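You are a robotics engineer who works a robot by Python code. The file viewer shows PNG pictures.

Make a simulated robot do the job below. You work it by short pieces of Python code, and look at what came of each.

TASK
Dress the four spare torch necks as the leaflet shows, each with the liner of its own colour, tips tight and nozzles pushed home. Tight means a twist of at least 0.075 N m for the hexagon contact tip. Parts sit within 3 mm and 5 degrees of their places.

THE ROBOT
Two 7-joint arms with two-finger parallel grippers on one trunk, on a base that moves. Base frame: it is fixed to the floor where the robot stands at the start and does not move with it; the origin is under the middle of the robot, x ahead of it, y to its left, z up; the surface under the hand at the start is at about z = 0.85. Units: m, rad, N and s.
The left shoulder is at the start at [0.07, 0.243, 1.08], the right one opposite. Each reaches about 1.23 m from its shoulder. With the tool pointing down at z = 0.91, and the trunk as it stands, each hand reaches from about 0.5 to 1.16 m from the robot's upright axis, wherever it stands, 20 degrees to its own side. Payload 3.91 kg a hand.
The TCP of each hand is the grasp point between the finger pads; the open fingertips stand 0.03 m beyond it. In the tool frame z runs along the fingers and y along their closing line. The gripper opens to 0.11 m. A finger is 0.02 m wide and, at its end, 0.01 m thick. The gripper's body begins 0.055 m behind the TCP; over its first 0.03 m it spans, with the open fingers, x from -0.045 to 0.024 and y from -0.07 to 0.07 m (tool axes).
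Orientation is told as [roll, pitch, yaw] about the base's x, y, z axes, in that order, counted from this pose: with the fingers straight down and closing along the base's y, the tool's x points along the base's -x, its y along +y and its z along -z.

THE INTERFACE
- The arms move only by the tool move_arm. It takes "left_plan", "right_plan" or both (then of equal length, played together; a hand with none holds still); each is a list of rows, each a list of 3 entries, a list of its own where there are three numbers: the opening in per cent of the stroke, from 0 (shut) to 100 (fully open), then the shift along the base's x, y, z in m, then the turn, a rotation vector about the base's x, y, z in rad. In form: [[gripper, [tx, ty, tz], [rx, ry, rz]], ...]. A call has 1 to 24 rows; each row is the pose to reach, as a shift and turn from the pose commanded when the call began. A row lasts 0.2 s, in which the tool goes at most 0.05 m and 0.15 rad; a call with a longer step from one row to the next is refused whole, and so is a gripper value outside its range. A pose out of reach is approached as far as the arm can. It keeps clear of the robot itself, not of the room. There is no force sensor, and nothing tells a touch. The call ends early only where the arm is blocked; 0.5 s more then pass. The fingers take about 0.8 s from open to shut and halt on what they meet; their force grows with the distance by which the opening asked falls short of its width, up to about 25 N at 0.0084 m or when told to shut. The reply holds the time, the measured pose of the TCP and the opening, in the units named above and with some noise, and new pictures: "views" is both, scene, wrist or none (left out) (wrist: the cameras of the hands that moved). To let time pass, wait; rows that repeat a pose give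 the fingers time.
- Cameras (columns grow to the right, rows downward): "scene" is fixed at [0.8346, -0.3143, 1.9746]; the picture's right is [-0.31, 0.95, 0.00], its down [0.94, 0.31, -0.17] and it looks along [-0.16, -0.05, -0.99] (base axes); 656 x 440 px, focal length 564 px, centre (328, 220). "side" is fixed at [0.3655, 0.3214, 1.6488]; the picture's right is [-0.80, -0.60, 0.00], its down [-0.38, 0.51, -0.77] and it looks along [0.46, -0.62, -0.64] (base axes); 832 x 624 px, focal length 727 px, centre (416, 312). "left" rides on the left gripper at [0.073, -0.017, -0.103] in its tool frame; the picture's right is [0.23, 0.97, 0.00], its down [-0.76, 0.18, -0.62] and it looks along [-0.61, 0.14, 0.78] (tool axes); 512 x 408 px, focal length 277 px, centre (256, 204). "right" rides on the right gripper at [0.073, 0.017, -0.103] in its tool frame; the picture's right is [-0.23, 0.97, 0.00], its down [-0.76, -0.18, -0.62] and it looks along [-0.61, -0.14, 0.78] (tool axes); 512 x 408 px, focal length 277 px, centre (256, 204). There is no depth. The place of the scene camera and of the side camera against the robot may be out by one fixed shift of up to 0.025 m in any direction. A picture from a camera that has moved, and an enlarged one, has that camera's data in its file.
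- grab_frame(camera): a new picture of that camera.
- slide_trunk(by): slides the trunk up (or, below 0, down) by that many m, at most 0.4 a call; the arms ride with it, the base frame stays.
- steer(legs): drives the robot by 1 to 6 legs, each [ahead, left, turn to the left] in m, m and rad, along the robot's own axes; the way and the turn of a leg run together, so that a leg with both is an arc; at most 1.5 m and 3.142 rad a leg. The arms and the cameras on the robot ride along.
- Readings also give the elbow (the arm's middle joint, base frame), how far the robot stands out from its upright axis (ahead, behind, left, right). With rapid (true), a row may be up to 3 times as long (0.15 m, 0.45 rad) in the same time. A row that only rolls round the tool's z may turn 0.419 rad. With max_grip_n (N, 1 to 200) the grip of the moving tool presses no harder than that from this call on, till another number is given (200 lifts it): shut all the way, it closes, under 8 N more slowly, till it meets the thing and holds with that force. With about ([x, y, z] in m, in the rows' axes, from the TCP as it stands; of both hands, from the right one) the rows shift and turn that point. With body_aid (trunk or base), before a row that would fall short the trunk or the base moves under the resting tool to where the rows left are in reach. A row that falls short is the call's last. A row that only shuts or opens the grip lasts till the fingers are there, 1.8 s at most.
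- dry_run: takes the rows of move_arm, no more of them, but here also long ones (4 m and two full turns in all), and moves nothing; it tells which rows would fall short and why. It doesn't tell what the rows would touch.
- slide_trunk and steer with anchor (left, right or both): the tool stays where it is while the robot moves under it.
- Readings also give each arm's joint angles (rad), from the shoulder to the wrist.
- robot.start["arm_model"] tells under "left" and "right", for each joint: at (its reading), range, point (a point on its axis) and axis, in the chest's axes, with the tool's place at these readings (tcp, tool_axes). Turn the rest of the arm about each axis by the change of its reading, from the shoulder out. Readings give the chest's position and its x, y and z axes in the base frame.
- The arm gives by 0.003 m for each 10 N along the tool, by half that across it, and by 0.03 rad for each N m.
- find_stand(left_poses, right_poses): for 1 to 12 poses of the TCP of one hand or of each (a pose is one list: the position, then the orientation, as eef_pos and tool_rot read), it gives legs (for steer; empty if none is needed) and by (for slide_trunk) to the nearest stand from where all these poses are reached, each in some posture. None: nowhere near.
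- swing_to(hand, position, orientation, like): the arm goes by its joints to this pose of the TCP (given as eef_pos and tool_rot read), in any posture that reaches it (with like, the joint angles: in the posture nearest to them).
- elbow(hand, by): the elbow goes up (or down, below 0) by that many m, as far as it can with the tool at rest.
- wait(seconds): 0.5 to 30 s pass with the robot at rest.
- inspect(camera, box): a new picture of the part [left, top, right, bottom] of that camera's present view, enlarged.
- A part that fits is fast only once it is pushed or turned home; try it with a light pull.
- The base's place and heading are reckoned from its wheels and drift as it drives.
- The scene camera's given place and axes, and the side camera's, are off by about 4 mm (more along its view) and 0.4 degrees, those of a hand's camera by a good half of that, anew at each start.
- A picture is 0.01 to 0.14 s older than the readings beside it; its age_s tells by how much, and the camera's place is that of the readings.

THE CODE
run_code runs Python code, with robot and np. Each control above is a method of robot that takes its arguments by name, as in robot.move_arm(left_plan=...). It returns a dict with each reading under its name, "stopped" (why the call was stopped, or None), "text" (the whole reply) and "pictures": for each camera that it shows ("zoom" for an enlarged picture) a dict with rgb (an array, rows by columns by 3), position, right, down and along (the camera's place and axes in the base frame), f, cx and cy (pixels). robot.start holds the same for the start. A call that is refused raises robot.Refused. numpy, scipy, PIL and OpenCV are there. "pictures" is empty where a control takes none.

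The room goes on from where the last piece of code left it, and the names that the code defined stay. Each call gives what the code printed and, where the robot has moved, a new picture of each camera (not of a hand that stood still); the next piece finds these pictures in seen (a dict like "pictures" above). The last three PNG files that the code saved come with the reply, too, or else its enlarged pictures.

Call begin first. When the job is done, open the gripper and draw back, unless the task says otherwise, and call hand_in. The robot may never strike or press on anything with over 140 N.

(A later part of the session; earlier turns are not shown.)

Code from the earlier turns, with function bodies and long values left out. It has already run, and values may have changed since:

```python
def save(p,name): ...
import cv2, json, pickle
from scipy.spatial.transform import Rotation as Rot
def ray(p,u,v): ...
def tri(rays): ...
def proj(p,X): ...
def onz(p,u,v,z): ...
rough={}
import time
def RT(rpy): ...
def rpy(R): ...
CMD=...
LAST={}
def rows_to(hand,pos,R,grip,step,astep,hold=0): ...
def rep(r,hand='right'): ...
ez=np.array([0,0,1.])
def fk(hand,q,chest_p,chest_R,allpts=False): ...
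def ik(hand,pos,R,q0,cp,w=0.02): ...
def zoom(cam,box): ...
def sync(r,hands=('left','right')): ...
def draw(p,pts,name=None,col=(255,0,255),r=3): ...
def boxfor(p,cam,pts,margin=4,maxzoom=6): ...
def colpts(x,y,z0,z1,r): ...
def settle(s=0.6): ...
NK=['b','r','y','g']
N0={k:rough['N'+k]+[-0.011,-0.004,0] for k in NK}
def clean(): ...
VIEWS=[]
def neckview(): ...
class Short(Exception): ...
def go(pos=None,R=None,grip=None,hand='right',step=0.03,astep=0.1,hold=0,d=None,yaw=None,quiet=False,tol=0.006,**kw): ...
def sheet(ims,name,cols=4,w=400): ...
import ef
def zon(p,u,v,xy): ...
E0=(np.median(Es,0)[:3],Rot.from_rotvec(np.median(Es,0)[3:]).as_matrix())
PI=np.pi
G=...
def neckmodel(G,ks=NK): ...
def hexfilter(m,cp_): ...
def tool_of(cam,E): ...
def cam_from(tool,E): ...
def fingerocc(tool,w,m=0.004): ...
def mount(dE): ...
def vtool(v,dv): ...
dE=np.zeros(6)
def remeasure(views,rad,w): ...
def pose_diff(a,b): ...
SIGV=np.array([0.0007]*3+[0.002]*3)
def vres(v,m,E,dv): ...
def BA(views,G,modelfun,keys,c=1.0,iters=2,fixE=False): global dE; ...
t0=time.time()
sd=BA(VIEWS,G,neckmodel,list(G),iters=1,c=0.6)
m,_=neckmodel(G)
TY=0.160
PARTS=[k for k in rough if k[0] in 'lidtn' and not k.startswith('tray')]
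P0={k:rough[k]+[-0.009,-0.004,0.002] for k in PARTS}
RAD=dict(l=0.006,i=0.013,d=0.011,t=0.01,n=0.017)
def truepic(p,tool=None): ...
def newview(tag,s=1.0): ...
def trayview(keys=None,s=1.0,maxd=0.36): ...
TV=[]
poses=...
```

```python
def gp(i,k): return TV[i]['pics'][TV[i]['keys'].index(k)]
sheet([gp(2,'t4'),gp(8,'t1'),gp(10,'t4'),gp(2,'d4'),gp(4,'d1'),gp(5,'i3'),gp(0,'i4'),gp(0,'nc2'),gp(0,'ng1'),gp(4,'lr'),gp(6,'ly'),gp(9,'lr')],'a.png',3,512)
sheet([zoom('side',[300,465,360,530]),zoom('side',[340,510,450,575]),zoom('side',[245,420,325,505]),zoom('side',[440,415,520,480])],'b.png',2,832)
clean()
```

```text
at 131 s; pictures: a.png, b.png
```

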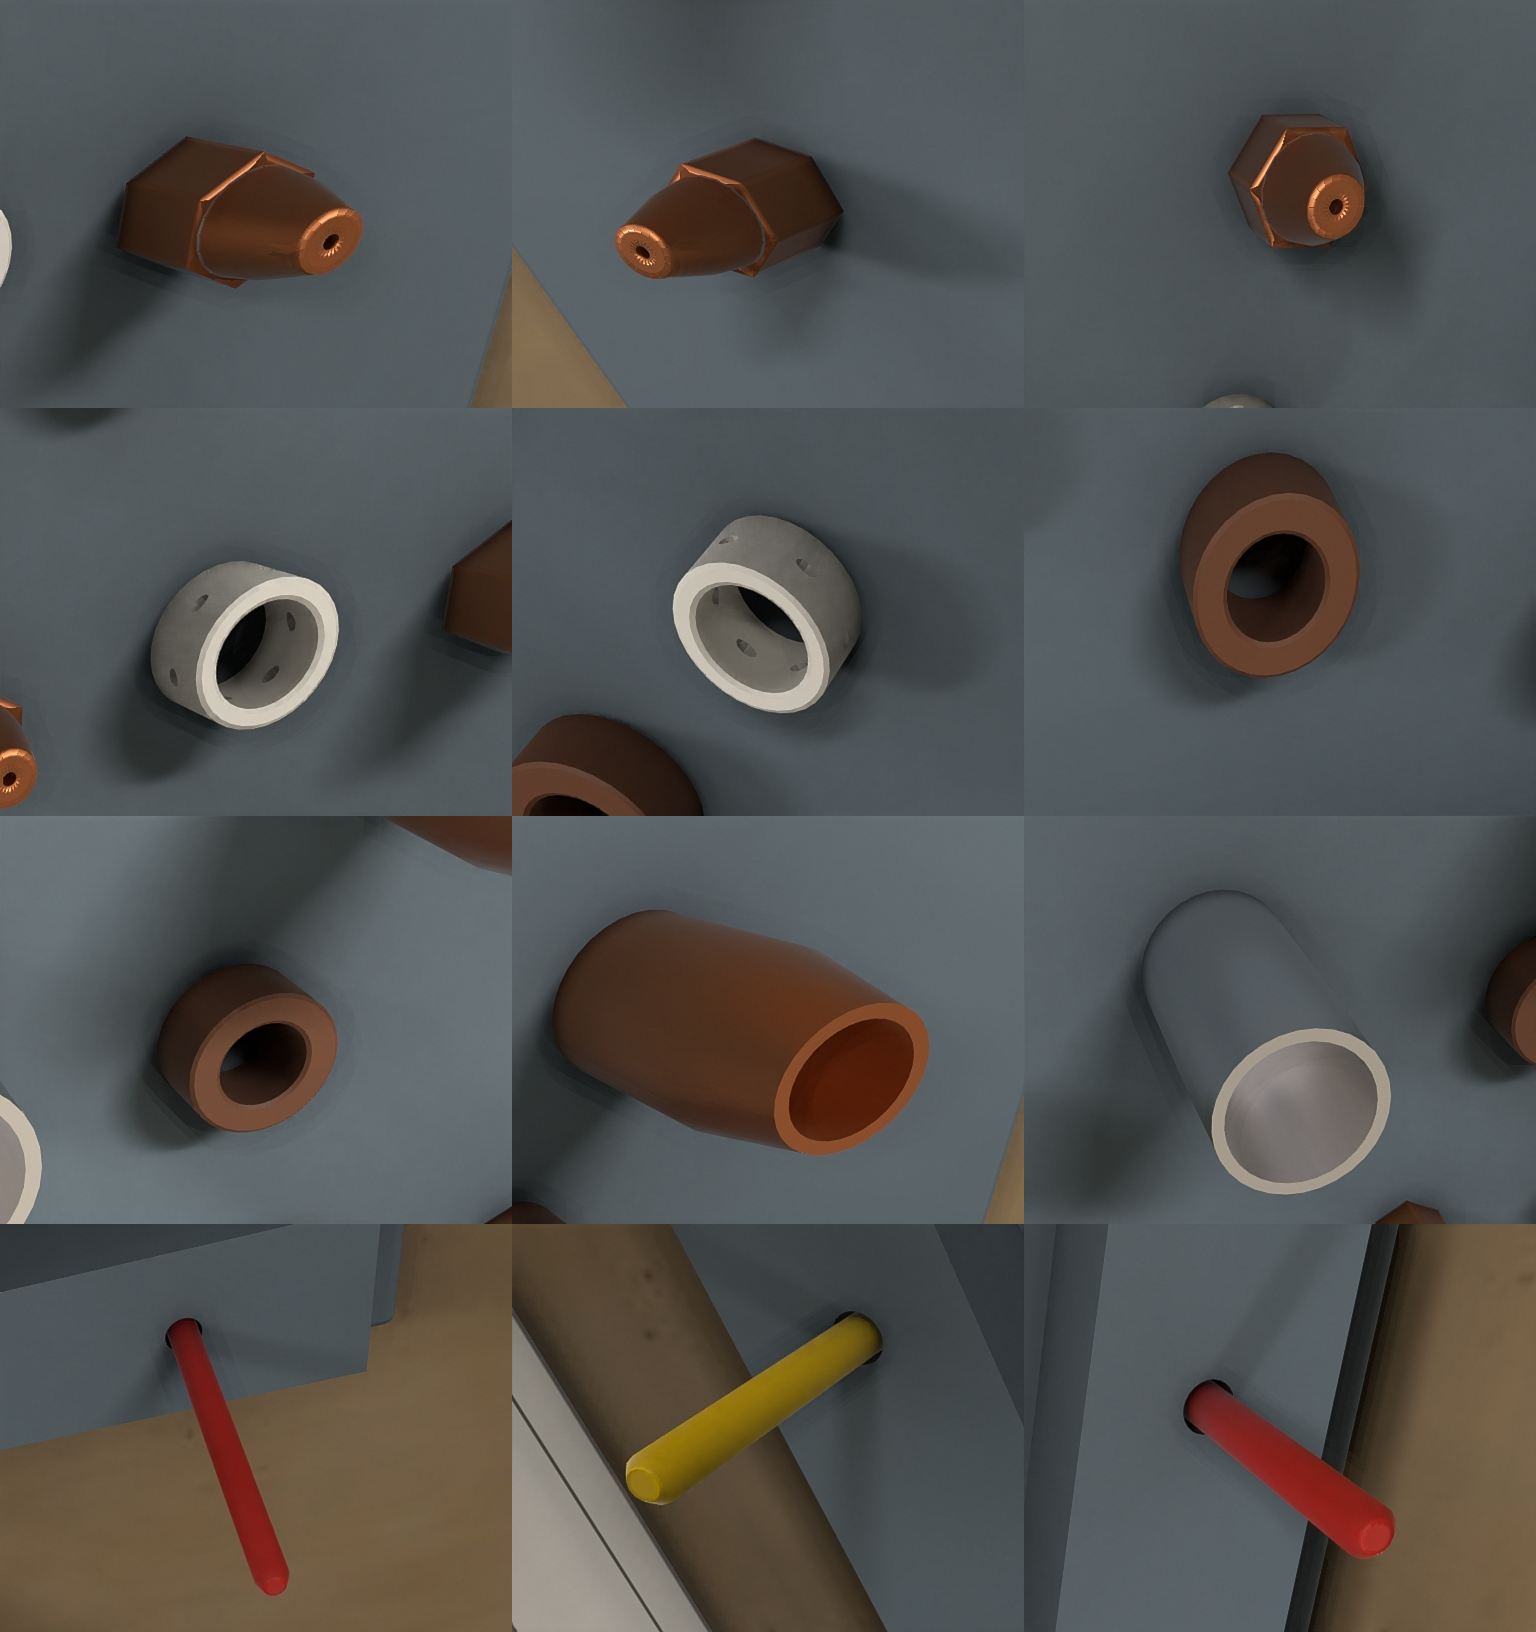

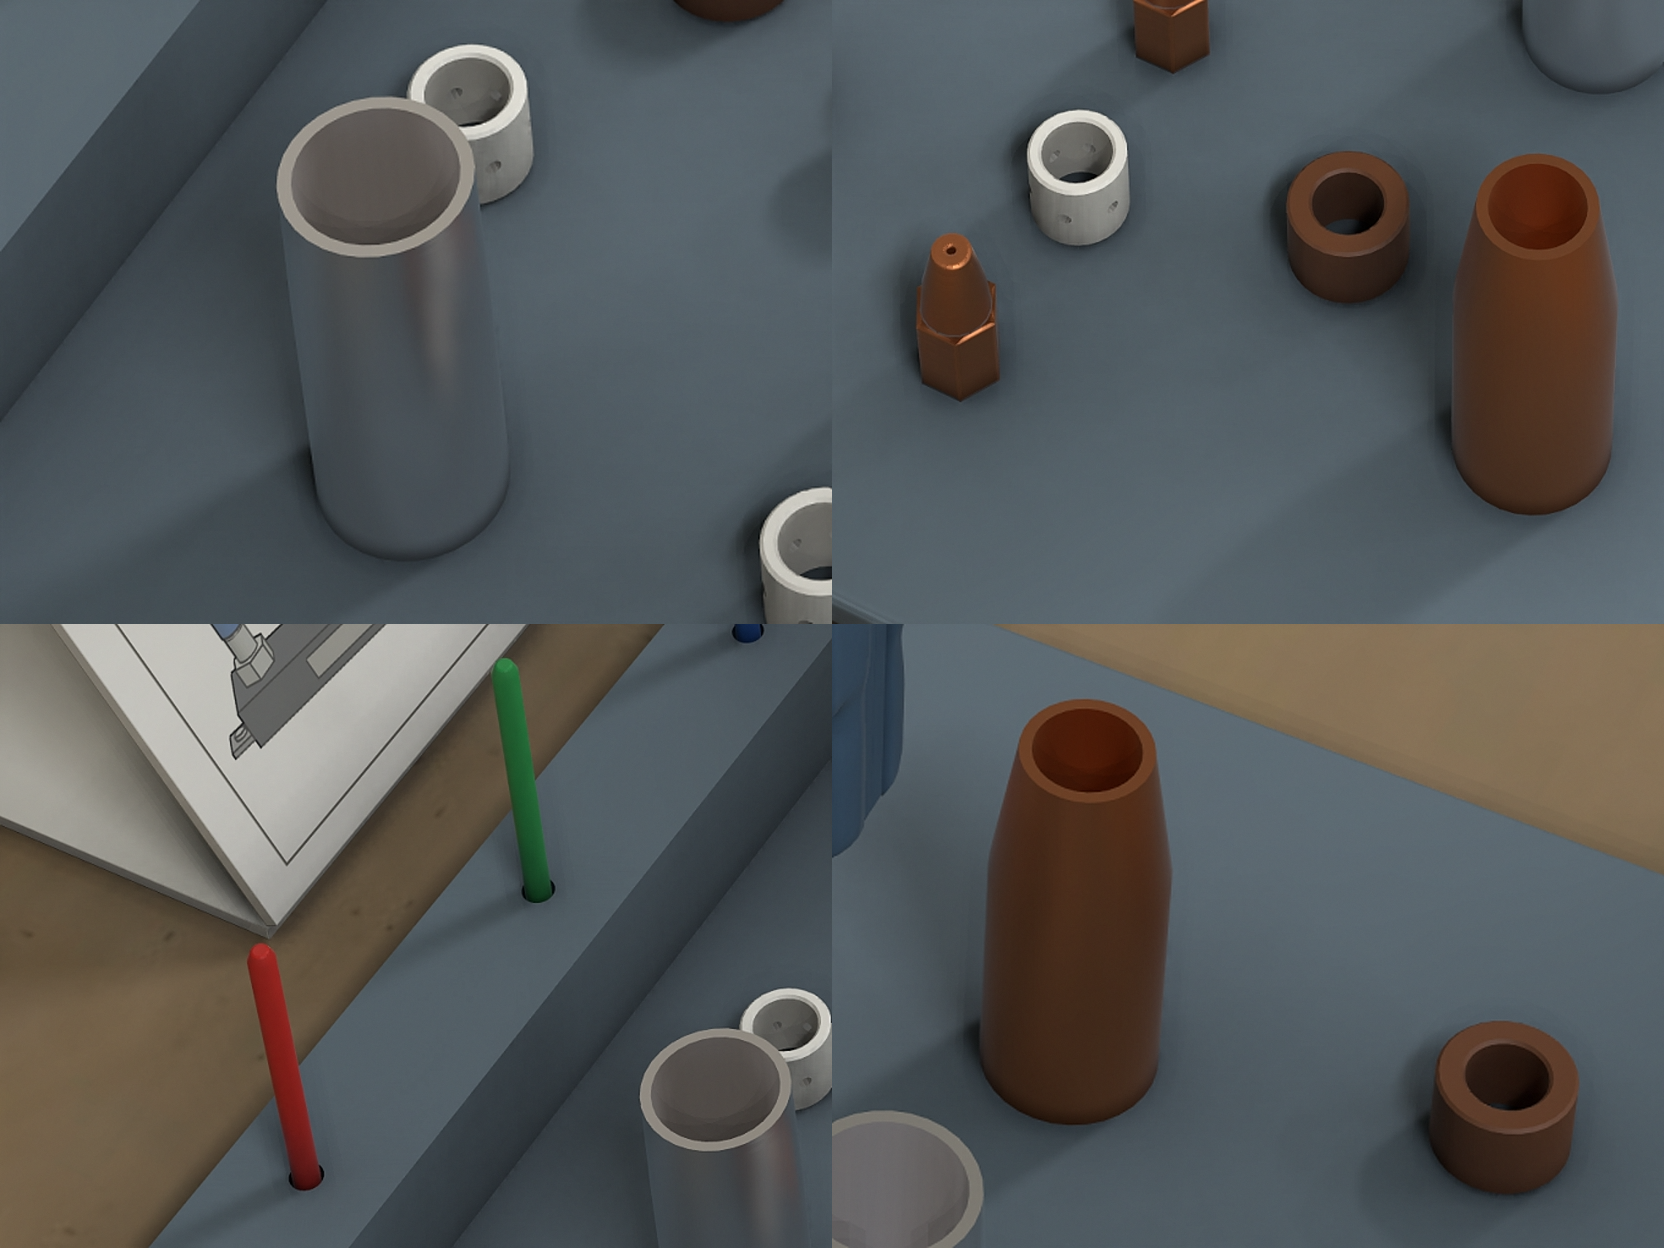

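```python
D=dict(z0=0.8555,iro=0.010,iri=0.006,ih=0.0155,dro=0.008,dri=0.006,dh=0.016,tR=0.007,thh=0.015,th=0.031,trt=0.0032,nro=0.0123,nch=0.045,nrt=0.0093,nri=0.0075,nh=0.065,gro=0.0123,gri=0.0104,gh=0.065,lr=0.0021,lh=0.09)
def kind(k): return k[0] if k[0]!='n' else ('n' if k[1]=='c' else 'g')
def partmodel(k,c,a,D,phi=0,xa=None,lo=0.0):
    kd=kind(k);m={};n=k+'.';c=np.asarray(c,float)
    P=lambda h:c+h*a
    if kd in 'idg':
        ro,ri,h=D[kd+'ro'],D[kd+'ri'],D[kd+'h']
        m[n+'in']=('circ',P(h),a,ri,-PI,PI) if kd=='g' else ('circ',P(h),a,ri,-0.42*PI,0.42*PI)
        if kd=='g': m[n+'out']=('circ',P(h),a,ro,-PI,PI)
        else: m[n+'out']=('circ',P(h-0.0003),a,ro-0.0001,0.55*PI,1.45*PI)
        m[n+'bot']=('circ',P(0.0003),a,ro-0.0001,-0.45*PI,0.45*PI)
        for s in(-1,1): m[n+'s%d'%s]=('cyl',P(0.001),a,ro,ro,h-0.002,s)
        occ=[('cyl',c,a,ro,h,n)]
    if kd=='n':
        m[n+'in']=('circ',P(D['nh']),a,D['nri'],-PI,PI);m[n+'out']=('circ',P(D['nh']),a,D['nrt'],-PI,PI)
        m[n+'bot']=('circ',P(0.0003),a,D['nro']-0.0001,-0.45*PI,0.45*PI)
        for s in(-1,1):
            m[n+'s%d'%s]=('cyl',P(0.002),a,D['nro'],D['nro'],D['nch']-0.004,s)
            m[n+'c%d'%s]=('cyl',P(D['nch']),a,D['nro'],D['nrt'],D['nh']-D['nch'],s)
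        occ=[('cyl',c,a,D['nro'],D['nch'],n),('cyl',c,a,D['nrt'],D['nh'],n)]
    if kd=='t':
        m[n+'top']=('circ',P(D['th']),a,D['trt'],-PI,PI)
        u=np.array([1.,0,0]) if xa is None else xa;u=u-(u@a)*a;u/=np.linalg.norm(u);w=ef.cr(a,u)
        C=[D['tR']*(np.cos(phi+j*PI/3)*u+np.sin(phi+j*PI/3)*w) for j in range(7)]
        for j in range(6):
            A,B=C[j]+0.12*(C[j+1]-C[j]),C[j+1]+0.12*(C[j]-C[j+1])
            m[n+'hb%d'%j]=('line',c+A,c+B);m[n+'ht%d'%j]=('line',P(D['thh'])+A,P(D['thh'])+B)
            m[n+'hv%d'%j]=('line',P(0.001)+C[j],P(D['thh']-0.001)+C[j])
        occ=[('cyl',c,a,0.0058,D['thh']+0.005,n),('cyl',c,a,0.0048,D['th']-0.005,n),('cyl',c,a,D['trt'],D['th'],n)]
    if kd=='l':
        for s in(-1,1): m[n+'s%d'%s]=('cyl',P(lo+0.004),a,D['lr'],D['lr'],D['lh']-lo-0.008,s)
        m[n+'end']=('circ',P(D['lh']),a,0.0012,0.6*PI,1.4*PI)
        occ=[('cyl',c,a,D['lr'],D['lh']-0.003,n)]
    return m,occ
def hexfilter(m,cp_):
    def facing(nm):
        _,A,B=m[nm];_,A2,B2=m[nm.replace('.hb','.ht')];nrm=ef.cr(B-A,A2-A);nrm/=np.linalg.norm(nrm);d=cp_-A;return nrm@d/np.linalg.norm(d)
    def f(nm):
        o,t=nm.split('.')
        if t[:2]=='hb': return facing(nm)>0.08
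        if t[:2]=='ht': return facing(o+'.hb'+t[2])<-0.03
        if t[:2]=='hv':
            j=int(t[2]);a,b=facing(o+'.hb%d'%j),facing(o+'.hb%d'%((j-1)%6));return a*b<0 and min(abs(a),abs(b))>0.04
        return True
    return f
T=dict(D)
for k in PARTS:
    T['x'+k]=P0[k][0];T['y'+k]=P0[k][1]
    if k[0]=='t': T['p'+k]=TY
    if k[0]=='l': T['a'+k]=0.;T['b'+k]=0.
ONTRAY=list(PARTS)
def traymodel(T,ks=None):
    m={};occ=[]
    for k in ks or ONTRAY:
        a=ez if k[0]!='l' else np.array([T['a'+k],T['b'+k],1.])/np.sqrt(1+T['a'+k]**2+T['b'+k]**2)
        mm,oo=partmodel(k,[T['x'+k],T['y'+k],T['z0']],a,T,T.get('p'+k,0),lo=0.03);m.update(mm);occ+=oo
    return m,occ
def remeasT(views,rad,w):
    m,occ=traymodel(T);E=mount(dE)
    for v in views:
        t=vtool(v,v['dv']);cam=cam_from(t,E);oc=occ+fingerocc(t,v['r']['right_gripper_width']);v['M']=[];v['S']=[];hf=hexfilter(m,cam[0])
        for p,k in zip(v['pics'],v['keys']):
            S=ef.samples(m,oc,cam,p,0.001,lambda nm:nm.startswith(k+'.') and hf(nm))
            sh=ef.bestshift(S,p,rad) if rad else np.zeros(2)
            v['M'].append(ef.measure(S,p,w,sh,thr=2.0));v['S'].append(S)
t0=time.time();remeasT(TV,45,6);print(time.time()-t0)
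def ov(i,k,M=True):
    j=TV[i]['keys'].index(k);return ef.overlay(TV[i]['pics'][j],TV[i]['S'][j],TV[i]['M'][j] if M else None)
EX=((2,'t4'),(8,'t1'),(10,'t4'),(2,'d4'),(4,'d1'),(5,'i3'),(0,'i4'),(0,'nc2'),(0,'ng1'),(4,'lr'),(6,'ly'),(9,'lr'))
sheet([ov(*e) for e in EX],'a.png',3,512)
```

```text
9.18545913696289
at 131 s; pictures: a.png
```

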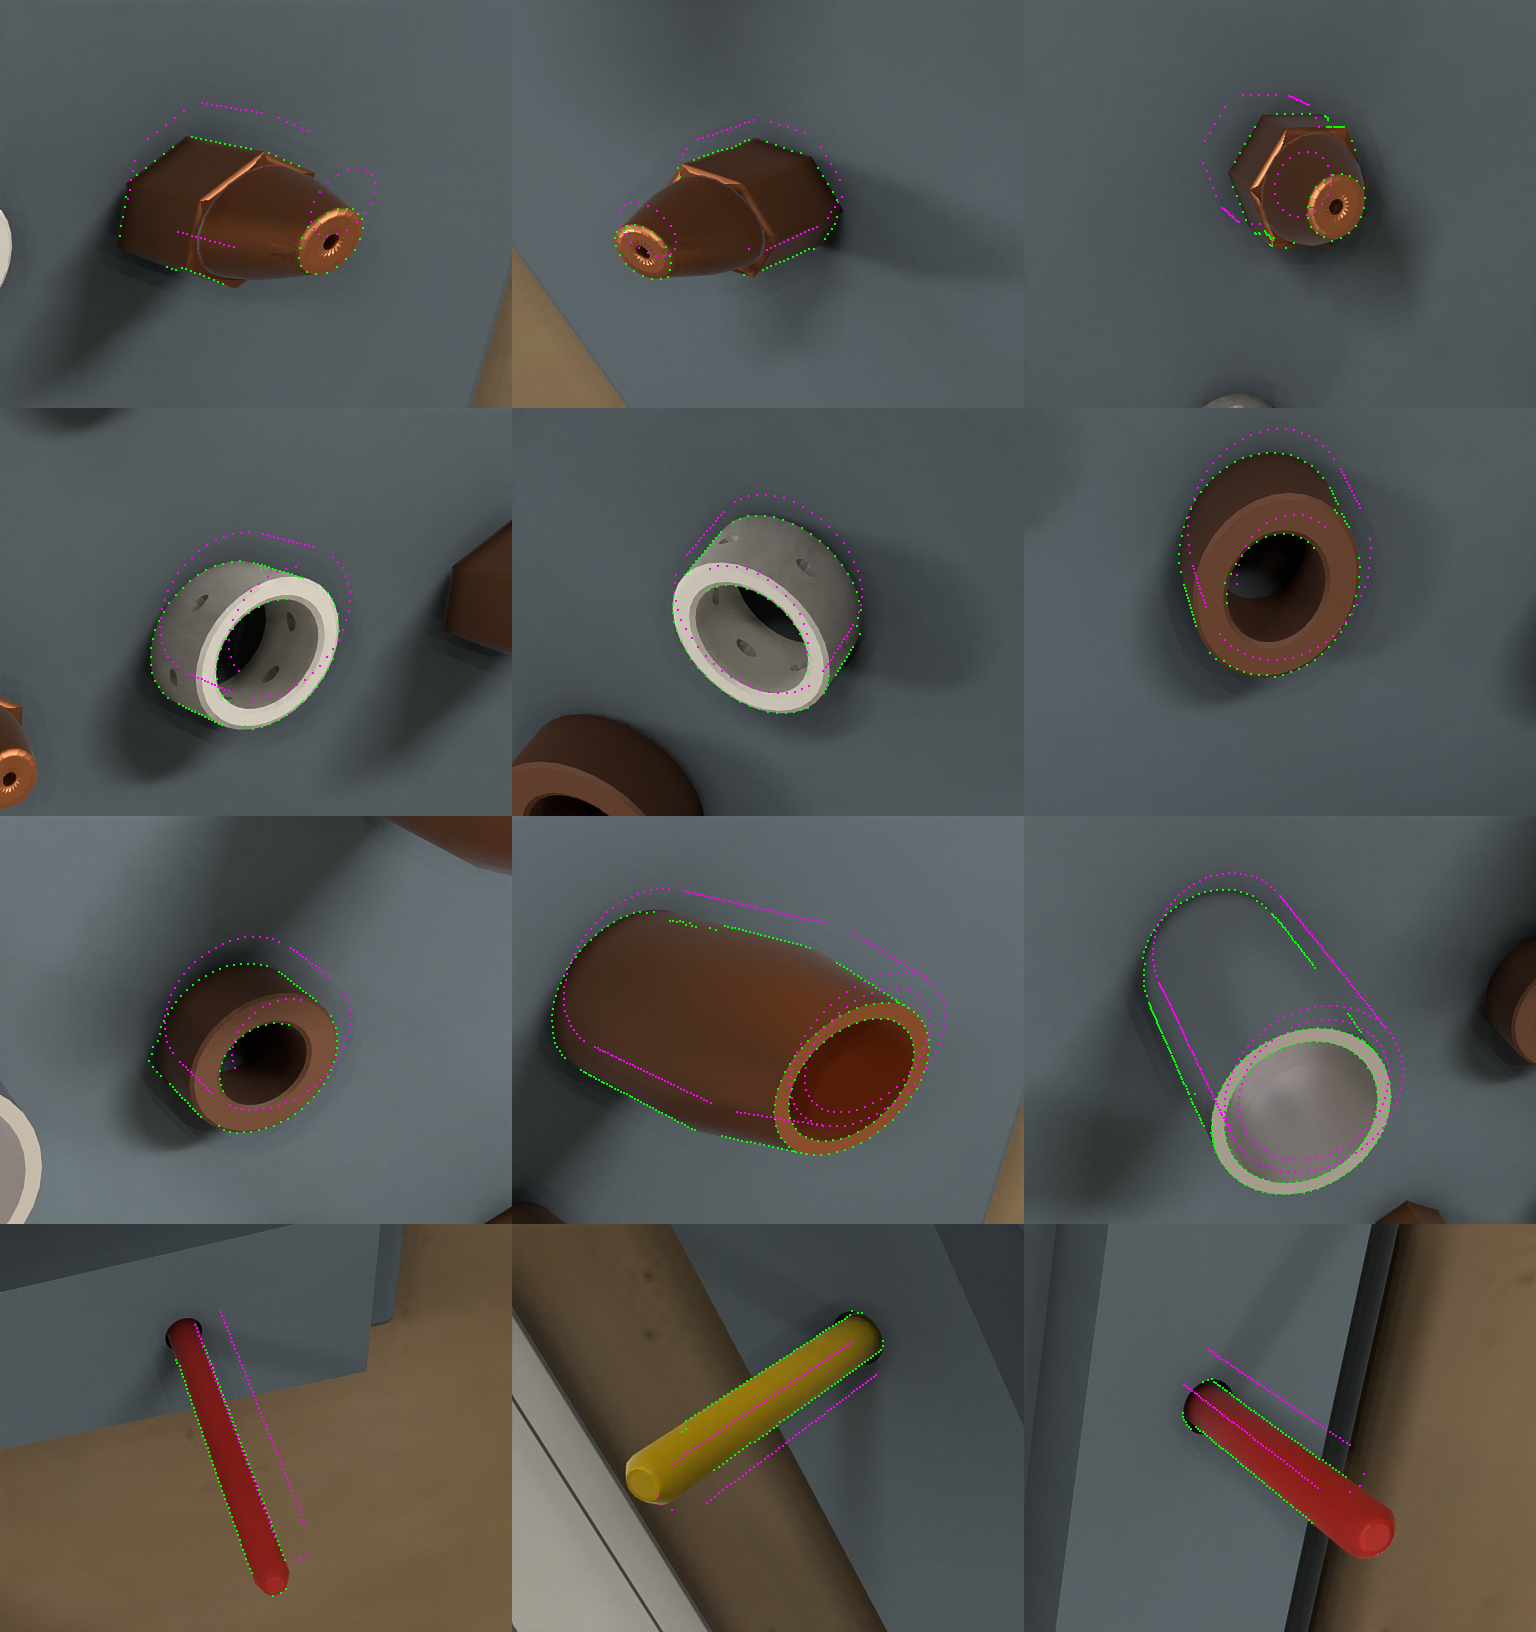

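```python
t0=time.time()
sd=BA(TV,T,traymodel,list(T),iters=1,fixE=True)
remeasT(TV,14,4);sd=BA(TV,T,traymodel,list(T),iters=1,c=0.7,fixE=True)
remeasT(TV,0,3)
A={**{'G'+k:v for k,v in G.items()},**{'T'+k:v for k,v in T.items()}}
def split(A): return {k[1:]:v for k,v in A.items() if k[0]=='G'},{k[1:]:v for k,v in A.items() if k[0]=='T'}
def allmodel(A):
    g,t=split(A);m,o=neckmodel(g);m2,o2=traymodel(t);m.update(m2);return m,o+o2
sd=BA(VIEWS+TV,A,allmodel,list(A),iters=1,c=0.6)
G,T=split(A)
print(time.time()-t0)
print('dE',dE*1e3,sd[len(A):len(A)+6]*1e3)
print({k:round(float(v),5) for k,v in G.items()});print({k:round(float(v),5) for k,v in T.items()})
for v in TV: print(np.round(1e3*(v['dv']-v['prior']),2),np.round(1e3*pose_diff(vtool(v,v['dv']),v['cmd']),2))
remeasT(TV,0,3)
sheet([ov(*e,False) for e in EX],'a.png',3,512)
```

```text
median res 0.28227773491699537 13605
median res 0.2494133216891516 13284
median res 0.25935957887401273 28751
30.108142614364624
dE [-1.8811 -0.4775  3.993  -0.215  -0.7457 -3.9228] [0.2801 0.2179 0.8306 0.4377 0.4614 1.5551]
{'zt': 0.98964, 'zs': 0.98, 'rs': 0.0055, 'rt': 0.00419, 'rh': 0.00291, 'zc': 0.95465, 'zcb': 0.95107, 'rc': 0.01233, 'zb1': 0.9366, 'zb0': 0.91213, 'rb': 0.00917, 'zh1': 0.89108, 'zh0': 0.87744, 'Rh': 0.01502, 'ah': 0.16085, 'xb': 0.75175, 'yb': -0.47604, 'xr': 0.76202, 'yr': -0.53913, 'xy': 0.77229, 'yy': -0.60223, 'xg': 0.78255, 'yg': -0.66535}
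{'z0': 0.85839, 'iro': 0.00998, 'iri': 0.00596, 'ih': 0.01374, 'dro': 0.0082, 'dri': 0.00595, 'dh': 0.01479, 'tR': 0.00715, 'thh': 0.0159, 'th': 0.03068, 'trt': 0.00319, 'nro': 0.0127, 'nch': 0.03973, 'nrt': 0.00935, 'nri': 0.00753, 'nh': 0.06369, 'gro': 0.01246, 'gri': 0.01062, 'gh': 0.0637, 'lr': 0.0023, 'lh': 0.08979, 'xly': 0.87413, 'yly': -0.23412, 'aly': 0.00281, 'bly': 0.00146, 'xlb': 0.86303, 'ylb': -0.16505, 'alb': 0.0001, 'blb': 0.0001, 'xlg': 0.85201, 'ylg': -0.09606, 'alg': -0.00256, 'blg': -0.00063, 'xlr': 0.84052, 'ylr': -0.02733, 'alr': 0.00146, 'blr': 0.00182, 'xi1': 0.63511, 'yi1': -0.26061, 'xi2': 0.80335, 'yi2': -0.23365, 'xi3': 0.79795, 'yi3': -0.15506, 'xi4': 0.6798, 'yi4': -0.10067, 'xd1': 0.7818, 'yd1': -0.19946, 'xd2': 0.7562, 'yd2': -0.14487, 'xd3': 0.80512, 'yd3': -0.10841, 'xd4': 0.72077, 'yd4': -0.08161, 'xt1': 0.75118, 'yt1': -0.25399, 'pt1': 0.15466, 'xt2': 0.73999, 'yt2': -0.1851, 'pt2': 0.16616, 'xt3': 0.72878, 'yt3': -0.1162, 'pt3': 0.16019, 'xt4': 0.71755, 'yt4': -0.0473, 'pt4': 0.15959, 'xnc1': 0.69215, 'ync1': -0.23736, 'xnc2': 0.6355, 'ync2': -0.09007, 'xng1': 0.67181, 'yng1': -0.16026, 'xng2': 0.77714, 'yng2': -0.06439}
[ 0.07  0.76 -0.08 -0.58 -0.26 -0.52] [ 1.68  1.44  0.87  1.78  1.26 -1.79]
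[ 0.12  0.63  0.58  0.3   0.12 -0.17] [ 0.28  1.37  1.01  0.82  1.22 -2.03]
[-0.17  0.09  0.19 -0.51 -0.04  0.66] [ 1.38  1.04  0.83  0.99  1.48 -1.75]
[-0.59 -0.08 -0.69 -0.14  0.52  0.15] [-0.09  0.72  0.25  0.62  1.59 -1.88]
[-0.31 -0.4   0.39 -0.64  0.29  0.52] [-0.21  0.25  0.88 -1.97  1.78 -1.32]
[ 0.46 -0.12 -0.17 -0.02 -1.01  0.66] [-0.78  2.27 -0.14 -1.97  1.59 -1.74]
[ 0.72 -0.07  0.23  0.59 -0.52 -0.41] [ 0.87  1.42 -0.57 -1.69  1.21 -2.38]
[-0.19  0.16 -0.04  0.22 -0.71 -0.06] [ 0.96  0.31  1.05 -1.41  1.97 -2.19]
[ 0.2  -1.1  -0.5  -0.13  0.42 -0.75] [ 1.07  0.48 -0.67 -4.56  1.59  6.04]
[ 0.21  0.55 -0.04 -0.09  0.97  0.14] [ 0.6  -0.22  0.74 -2.41  1.39  0.97]
[-0.51 -0.42  0.12  0.82  1.94  0.18] [ 0.68 -0.28  1.12 -2.35  1.83  0.97]
at 131 s; pictures: a.png
```

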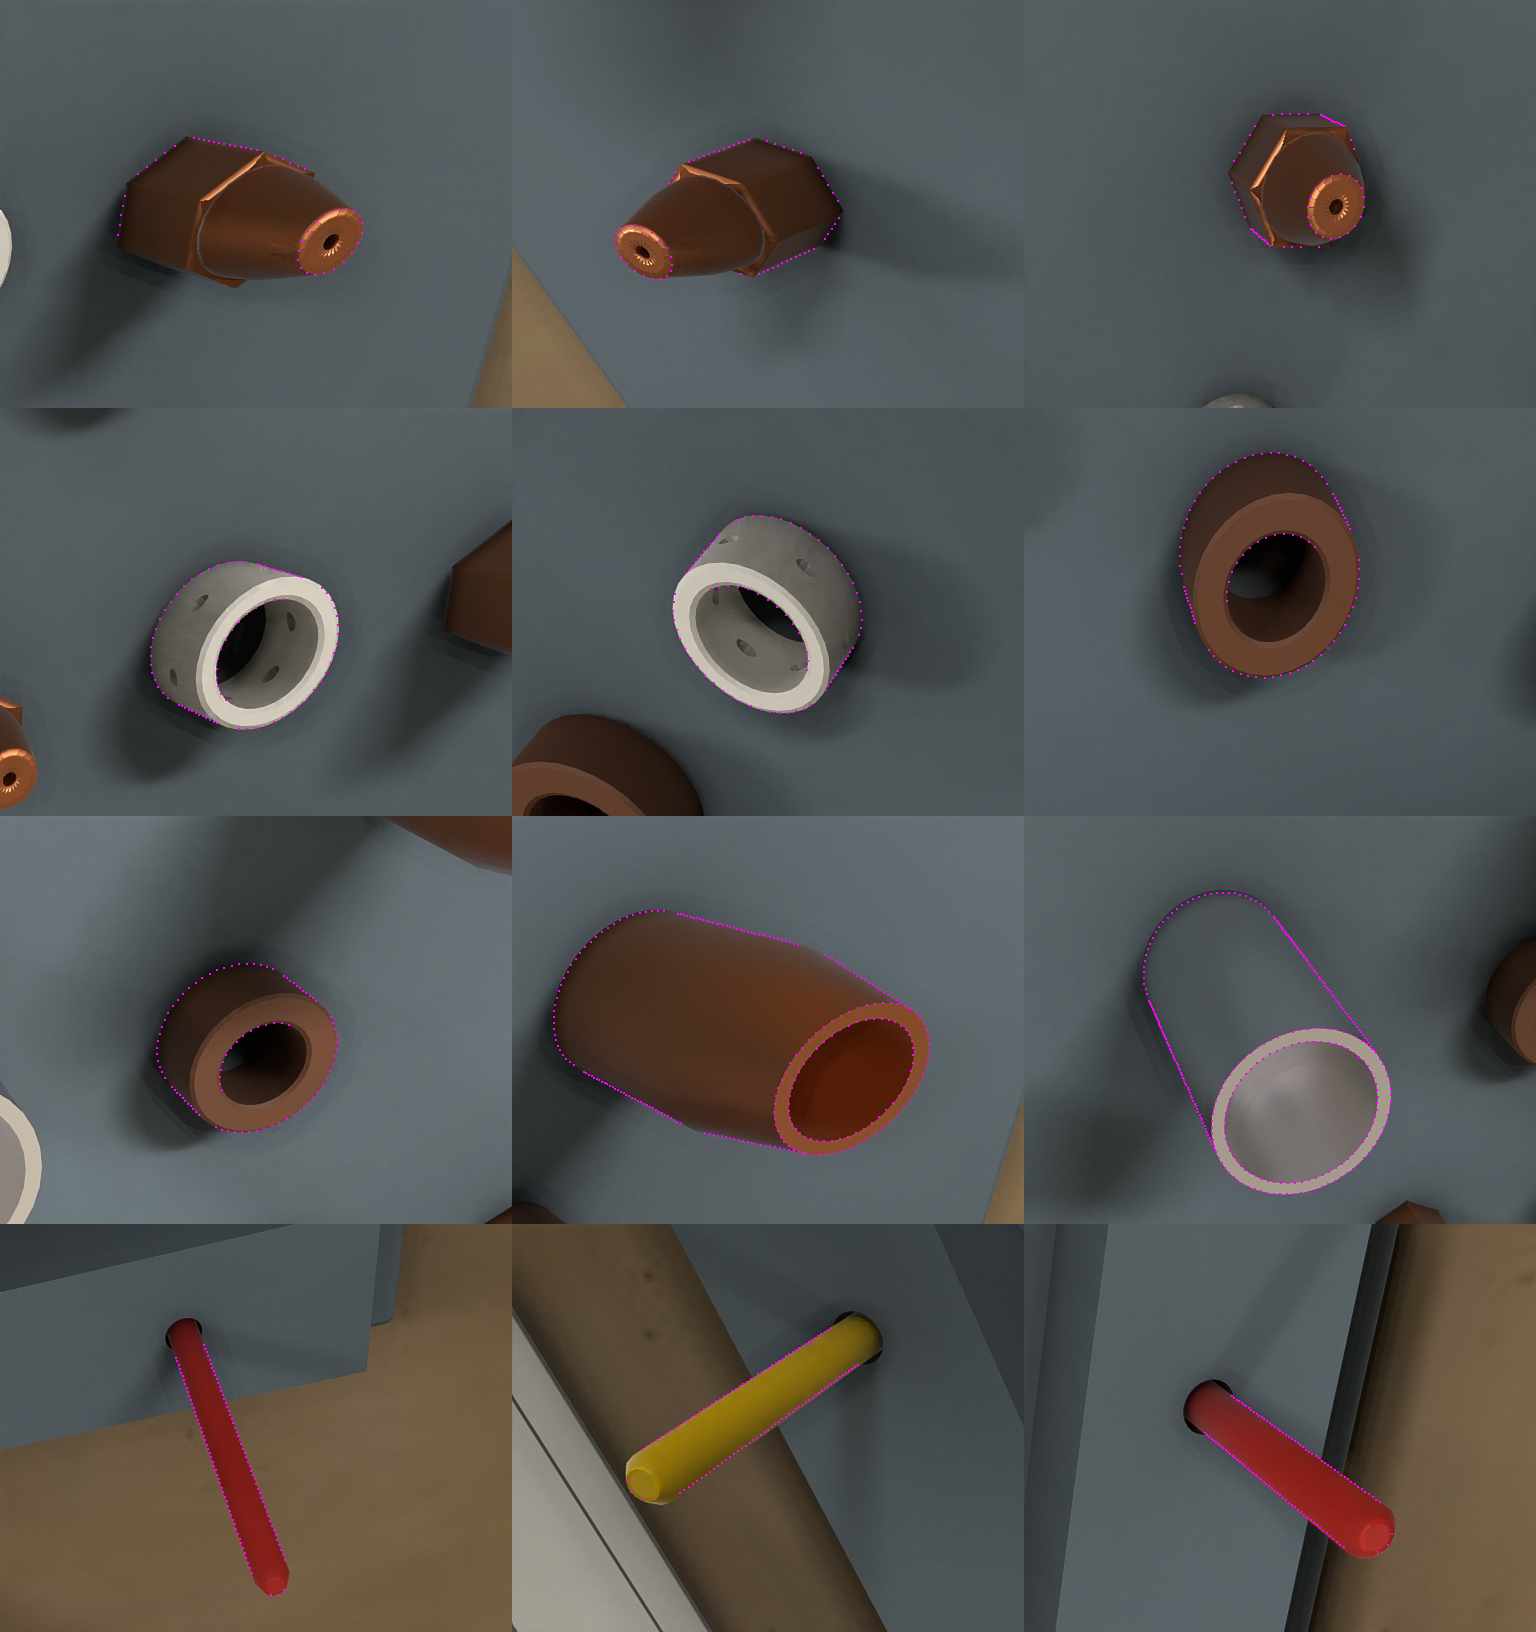

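```python
pickle.dump(dict(G=G,T=T,dE=dE,E0=E0),open('cal.pkl','wb'))
D={k:T[k] for k in D}
for k in PARTS: P0[k]=np.array([T['x'+k],T['y'+k],T['z0']+T[kind(k)+'h']])
go([0.58,-0.40,1.10],grip=20);settle()
FIX={}
def fixcam(name,d): 
    c=FIX[name]['c0'];return c[0]+d[:3],ef.rv(d[3:])@c[1]
for name in('side','scene'):
    full=robot.grab_frame(camera=name)['pictures'][name];FIX[name]=dict(c0=ef.cam_of(full),full=full,pics=[],keys=[])
    for k in NK:
        FIX[name]['pics'].append(zoom(name,boxfor(full,name,colpts(*rough['N'+k][:2],0.875,0.99,0.02))));FIX[name]['keys'].append('N'+k)
    for k in ('i1','nc1','nc2','ng1','ng2','i2','d2','d4','ly','lr','lg'):
        FIX[name]['pics'].append(zoom(name,boxfor(full,name,colpts(*rough[k][:2],0.855,rough[k][2],0.02))));FIX[name]['keys'].append(k)
clean()
m,occ=neckmodel(G);m2,o2=traymodel(T);m.update(m2);occ+=o2
for name in FIX:
    F=FIX[name];d=np.array([-0.008,-0.005,0.002,0,0,0])
    for rad,w in ((25,4),(0,3),(0,2)):
        cam=fixcam(name,d);hf=hexfilter(m,cam[0]);Ms=[];Ss=[]
        for p,k in zip(F['pics'],F['keys']):
            S=ef.samples(m,occ,cam,p,0.001,lambda nm:nm.startswith(k+'.') and hf(nm));Ss.append(S)
            Ms.append(ef.measure(S,p,w,ef.bestshift(S,p,rad) if rad else np.zeros(2)))
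        d,C,res=ef.gn(lambda x:np.concatenate([ef.resid(M,m,fixcam(name,x),p) for M,p in zip(Ms,F['pics'])]),d,np.array([0.02]*6),[1e-5]*6,c=0.5)
    F['d']=d;F['cam']=fixcam(name,d);print(name,d*1e3,np.median(abs(res)),len(res))
    sheet([ef.overlay(F['pics'][j],Ss[j]) for j in (0,3,5,8,10,13)],name+'.png',3,560)
def tp(p,name):
    q=dict(p);c=FIX[name]['cam'];q['position']=c[0];q['right'],q['down'],q['along']=c[1].T;return q
```

```text
t 134.1 right pos [0.579, -0.402, 1.0996] err mm [-1.  -2.  -0.4] rot [0.0, -0.001, 0.157] w 0.0219 q [1.616, 1.351, -1.522, 2.231, 1.628, -1.635, 0.724]
side [-3.803  -5.8212 -9.0507 -5.4836 -3.1291 -4.9685] 0.3965502423672541 2812
scene [-8.444  -2.2382 -1.4655 -2.4401 -1.3428 -6.6087] 0.38427608256351853 2680
at 135 s; pictures: scene, right, side, side.png, scene.png
```

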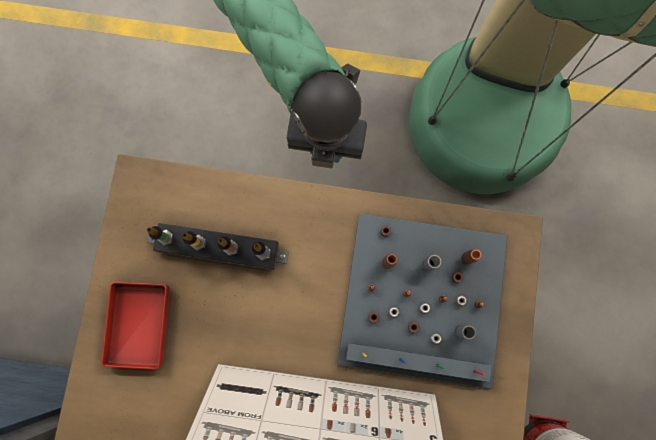

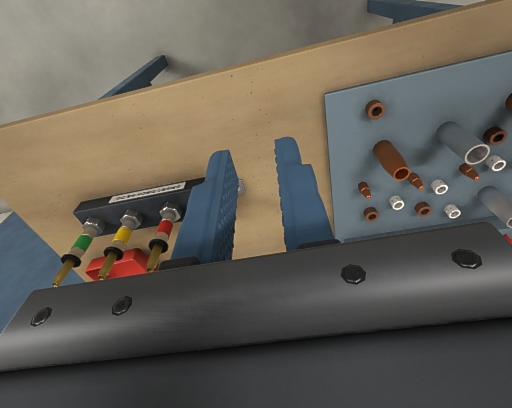

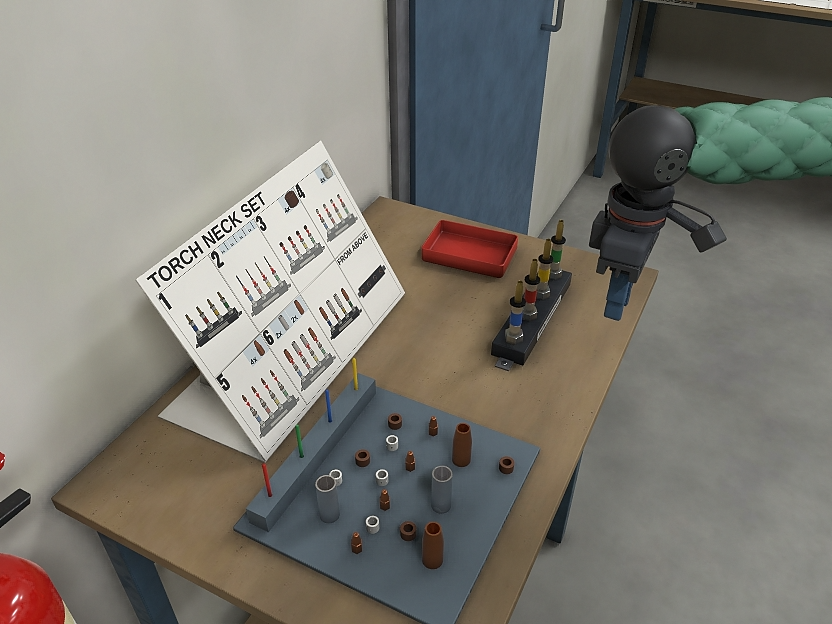

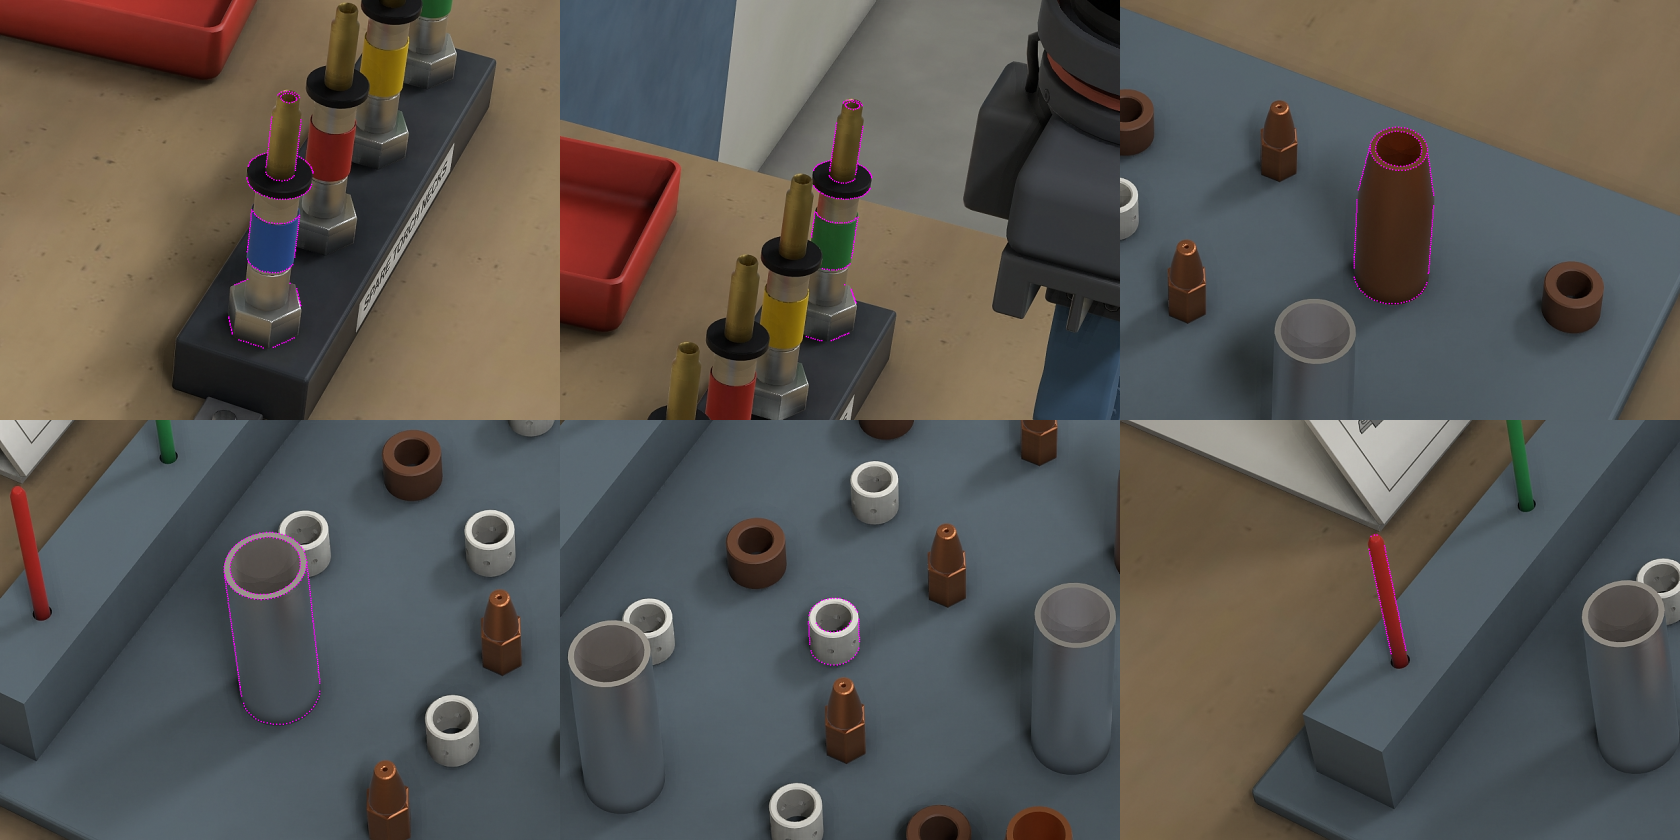

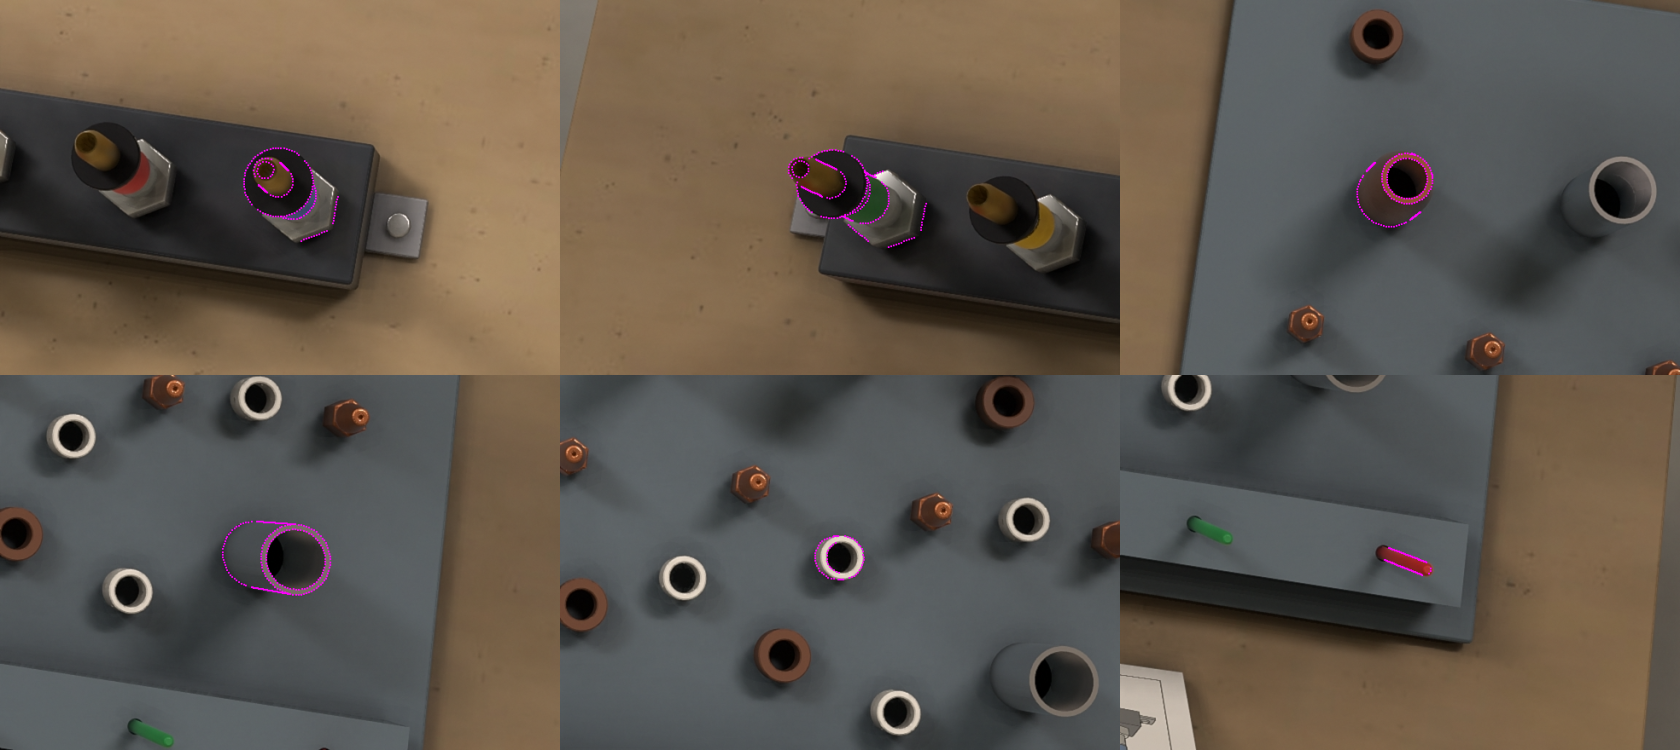

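```python
EM=mount(dE)
ON={k:{} for k in NK}   # parts fitted on each neck: kind -> dict(z,phi)
def NP(k,z=None): return np.array([G['x'+k],G['y'+k],G['zt'] if z is None else z])
def rackmodel():
    m,occ=neckmodel(G)
    for k in NK:
        for kd,o in ON[k].items():
            if kd=='l': continue
            r_={'i':0.0102,'d':0.0085,'t':0.0074,'n':0.0128,'g':0.0128}[kd]
            occ.append(('cyl',NP(k,o['z']),ez,r_,D[kd+'h'],None))
    return m,occ
def heldocc(t,H):
    if H is None: return []
    kd=kind(H['k']);r_={'l':0.003,'i':0.011,'d':0.009,'t':0.008,'n':0.0135,'g':0.0135}[kd]
    return [('cyl',t[0]+t[1]@H['c'],t[1]@H['a'],r_,D[kd+'h'],None)]
HELD=None
def locate(site='neck',keys=None,s=0.6,show=None,verbose=True,rad=14):
    v=newview(site,s);t=vtool(v,v['dv']);tpic=truepic(v['full'],t);w=v['r']['right_gripper_width']
    if site=='neck':
        m,occ=rackmodel();cand=[('N'+k,colpts(*NP(k)[:2],0.878,0.992,0.017)) for k in NK]
    else:
        m,occ=traymodel(T);cand=[(k,colpts(*P0[k][:2],0.858 if k[0]!='l' else 0.885,P0[k][2],RAD[k[0]]+0.002)) for k in ONTRAY]
    if keys: cand=[c for c in cand if c[0] in keys]
    cam=cam_from(t,EM);oc=occ+fingerocc(t,w)+heldocc(t,HELD);hf=hexfilter(m,cam[0])
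    sc=[]
    for k,P in cand:
        S=ef.samples(m,oc,cam,v['full'],0.001,lambda nm:nm.startswith(k+'.') and hf(nm));n=sum(len(x[1]) for x in S)
        if n>20: sc.append((np.linalg.norm(np.mean(P,0)-cam[0]),k,P))
    for _,k,P in sorted(sc,key=lambda x:x[0])[:(4 if site=='neck' else 6)]:
        b=boxfor(tpic,'right',P)
        if b: v['pics'].append(zoom('right',b));v['keys'].append(k)
    clean()
    dv=v['dv'].copy()
    for rad_,ww in ((rad,4),(0,2.5)):
        t=vtool(v,dv);cam=cam_from(t,EM);oc=occ+fingerocc(t,w)+heldocc(t,HELD);hf=hexfilter(m,cam[0]);v['M']=[];v['S']=[]
        for p,k in zip(v['pics'],v['keys']):
            S=ef.samples(m,oc,cam,p,0.001,lambda nm:nm.startswith(k+'.') and hf(nm));v['S'].append(S)
            v['M'].append(ef.measure(S,p,ww,ef.bestshift(S,p,rad_) if rad_ else np.zeros(2),thr=2.0))
        x,C,res=ef.gn(lambda x:vres(v,m,EM,v['prior']+x),np.zeros(6),SIGV,[1e-5]*6,c=0.6,iters=5);dv=v['prior']+x
    v['dv']=dv;t=vtool(v,dv);v['tool']=t;v['C']=C;v['med']=np.median(abs(res))
    if verbose: print('loc',t[0],'-cmd',np.round(1e3*pose_diff(t,CMD['right']),2),'-read',np.round(1e3*x[:3],2),'sd',np.round(1e3*np.sqrt(np.diag(C))[:3],2),'res %.2f n %d w %.4f'%(v['med'],len(res),w))
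    if show: sheet([ef.overlay(p,S) for p,S in zip(v['pics'],v['S'])],show,3,512)
    LAST['v']=v
    return v
go(NP('b',1.04),yaw=TY,grip=20)
v=locate();t=v['tool'];w=v['r']['right_gripper_width']/2
FP=[t[0]+t[1]@np.array([sx*0.01,sy*(w+tt),zz]) for sx in(-1,1) for sy in (-1,1) for tt in (0,0.01) for zz in (0.03,)]
z=truepic(zoom('right',[190,110,320,214]),t);a=draw(z,FP)
z2=tp(zoom('side',boxfor(FIX['side']['full'],'side',[NP('b',1.02)+[0.009,0.004,0]],20)),'side');b=draw(z2,FP)
sheet([cv2.resize(a,None,fx=1.6,fy=1.6),b],'a.png',2,832);clean()
for d in ([0.0003,0,0],[0.0003,0,0],[0.0003,0,0],[0,0.0003,0],[0,0.0003,0],[0,0.0003,0],[0,0,-0.0005],[-0.001,-0.001,0],[0,0,0],[0,0,0]):
    go(d=d,quiet=True);locate(keys=['Nb','Nr','Ny'])
```

```text
t 136.6 right pos [0.7522, -0.4784, 1.041] err mm [ 0.5 -2.4  1. ] rot [-0.001, 0.002, 0.159] w 0.0219 q [1.536, 1.183, -1.552, 1.787, 1.552, -1.555, 0.443]
loc [ 0.7516 -0.4772  1.0408] -cmd [-0.1  -1.17  0.77 -1.75  0.79 -1.8 ] -read [-0.6   0.39 -0.15] sd [0.08 0.06 0.12] res 0.31 n 1051 w 0.0219
loc [ 0.7519 -0.4764  1.0408] -cmd [-0.16 -0.41  0.78 -1.72 -0.03 -1.92] -read [-0.07 -0.6  -0.6 ] sd [0.1  0.07 0.12] res 0.31 n 812 w 0.0219
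loc [ 0.7519 -0.4765  1.0408] -cmd [-0.44 -0.45  0.81 -1.71 -0.01 -1.96] -read [-0.05 -0.58 -0.58] sd [0.1  0.07 0.12] res 0.32 n 813 w 0.0219
loc [ 0.753  -0.4765  1.0404] -cmd [ 0.31 -0.48  0.4  -1.82  0.05 -1.83] -read [ 0.3  -0.23 -0.14] sd [0.1  0.07 0.12] res 0.32 n 816 w 0.0219
loc [ 0.753  -0.4765  1.0404] -cmd [ 0.31 -0.8   0.43 -1.82  0.   -1.87] -read [ 0.3  -0.2  -0.21] sd [0.09 0.07 0.12] res 0.32 n 818 w 0.0219
loc [ 0.7526 -0.4757  1.0404] -cmd [-0.04 -0.31  0.37 -1.56  0.11 -1.9 ] -read [-0.12  0.03  0.42] sd [0.1  0.07 0.12] res 0.30 n 815 w 0.0219
loc [ 0.7534 -0.4752  1.0397] -cmd [ 0.72 -0.04 -0.28 -1.65  0.09 -1.77] -read [-0.58  0.16 -0.65] sd [0.09 0.07 0.12] res 0.29 n 815 w 0.0219
loc [ 0.7534 -0.4751  1.0397] -cmd [ 0.77 -0.01  0.24 -1.62  0.07 -1.73] -read [-0.57  0.18 -0.68] sd [0.09 0.07 0.12] res 0.31 n 817 w 0.0219
loc [ 0.7527 -0.4761  1.039 ] -cmd [ 1.05 -0.01 -0.49 -1.63  0.05 -1.82] -read [ 0.2  -0.4  -0.11] sd [0.09 0.07 0.12] res 0.32 n 812 w 0.0219
loc [ 0.7527 -0.4762  1.0391] -cmd [ 1.03 -0.02 -0.44 -1.6  -0.07 -1.83] -read [ 0.17 -0.41 -0.17] sd [0.1  0.07 0.12] res 0.32 n 813 w 0.0219
loc [ 0.7527 -0.4762  1.039 ] -cmd [ 1.02 -0.03 -0.46 -1.63 -0.08 -1.88] -read [ 0.16 -0.42 -0.14] sd [0.1  0.07 0.12] res 0.33 n 813 w 0.0219
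at 148 s; pictures: scene, right, side, a.png
```

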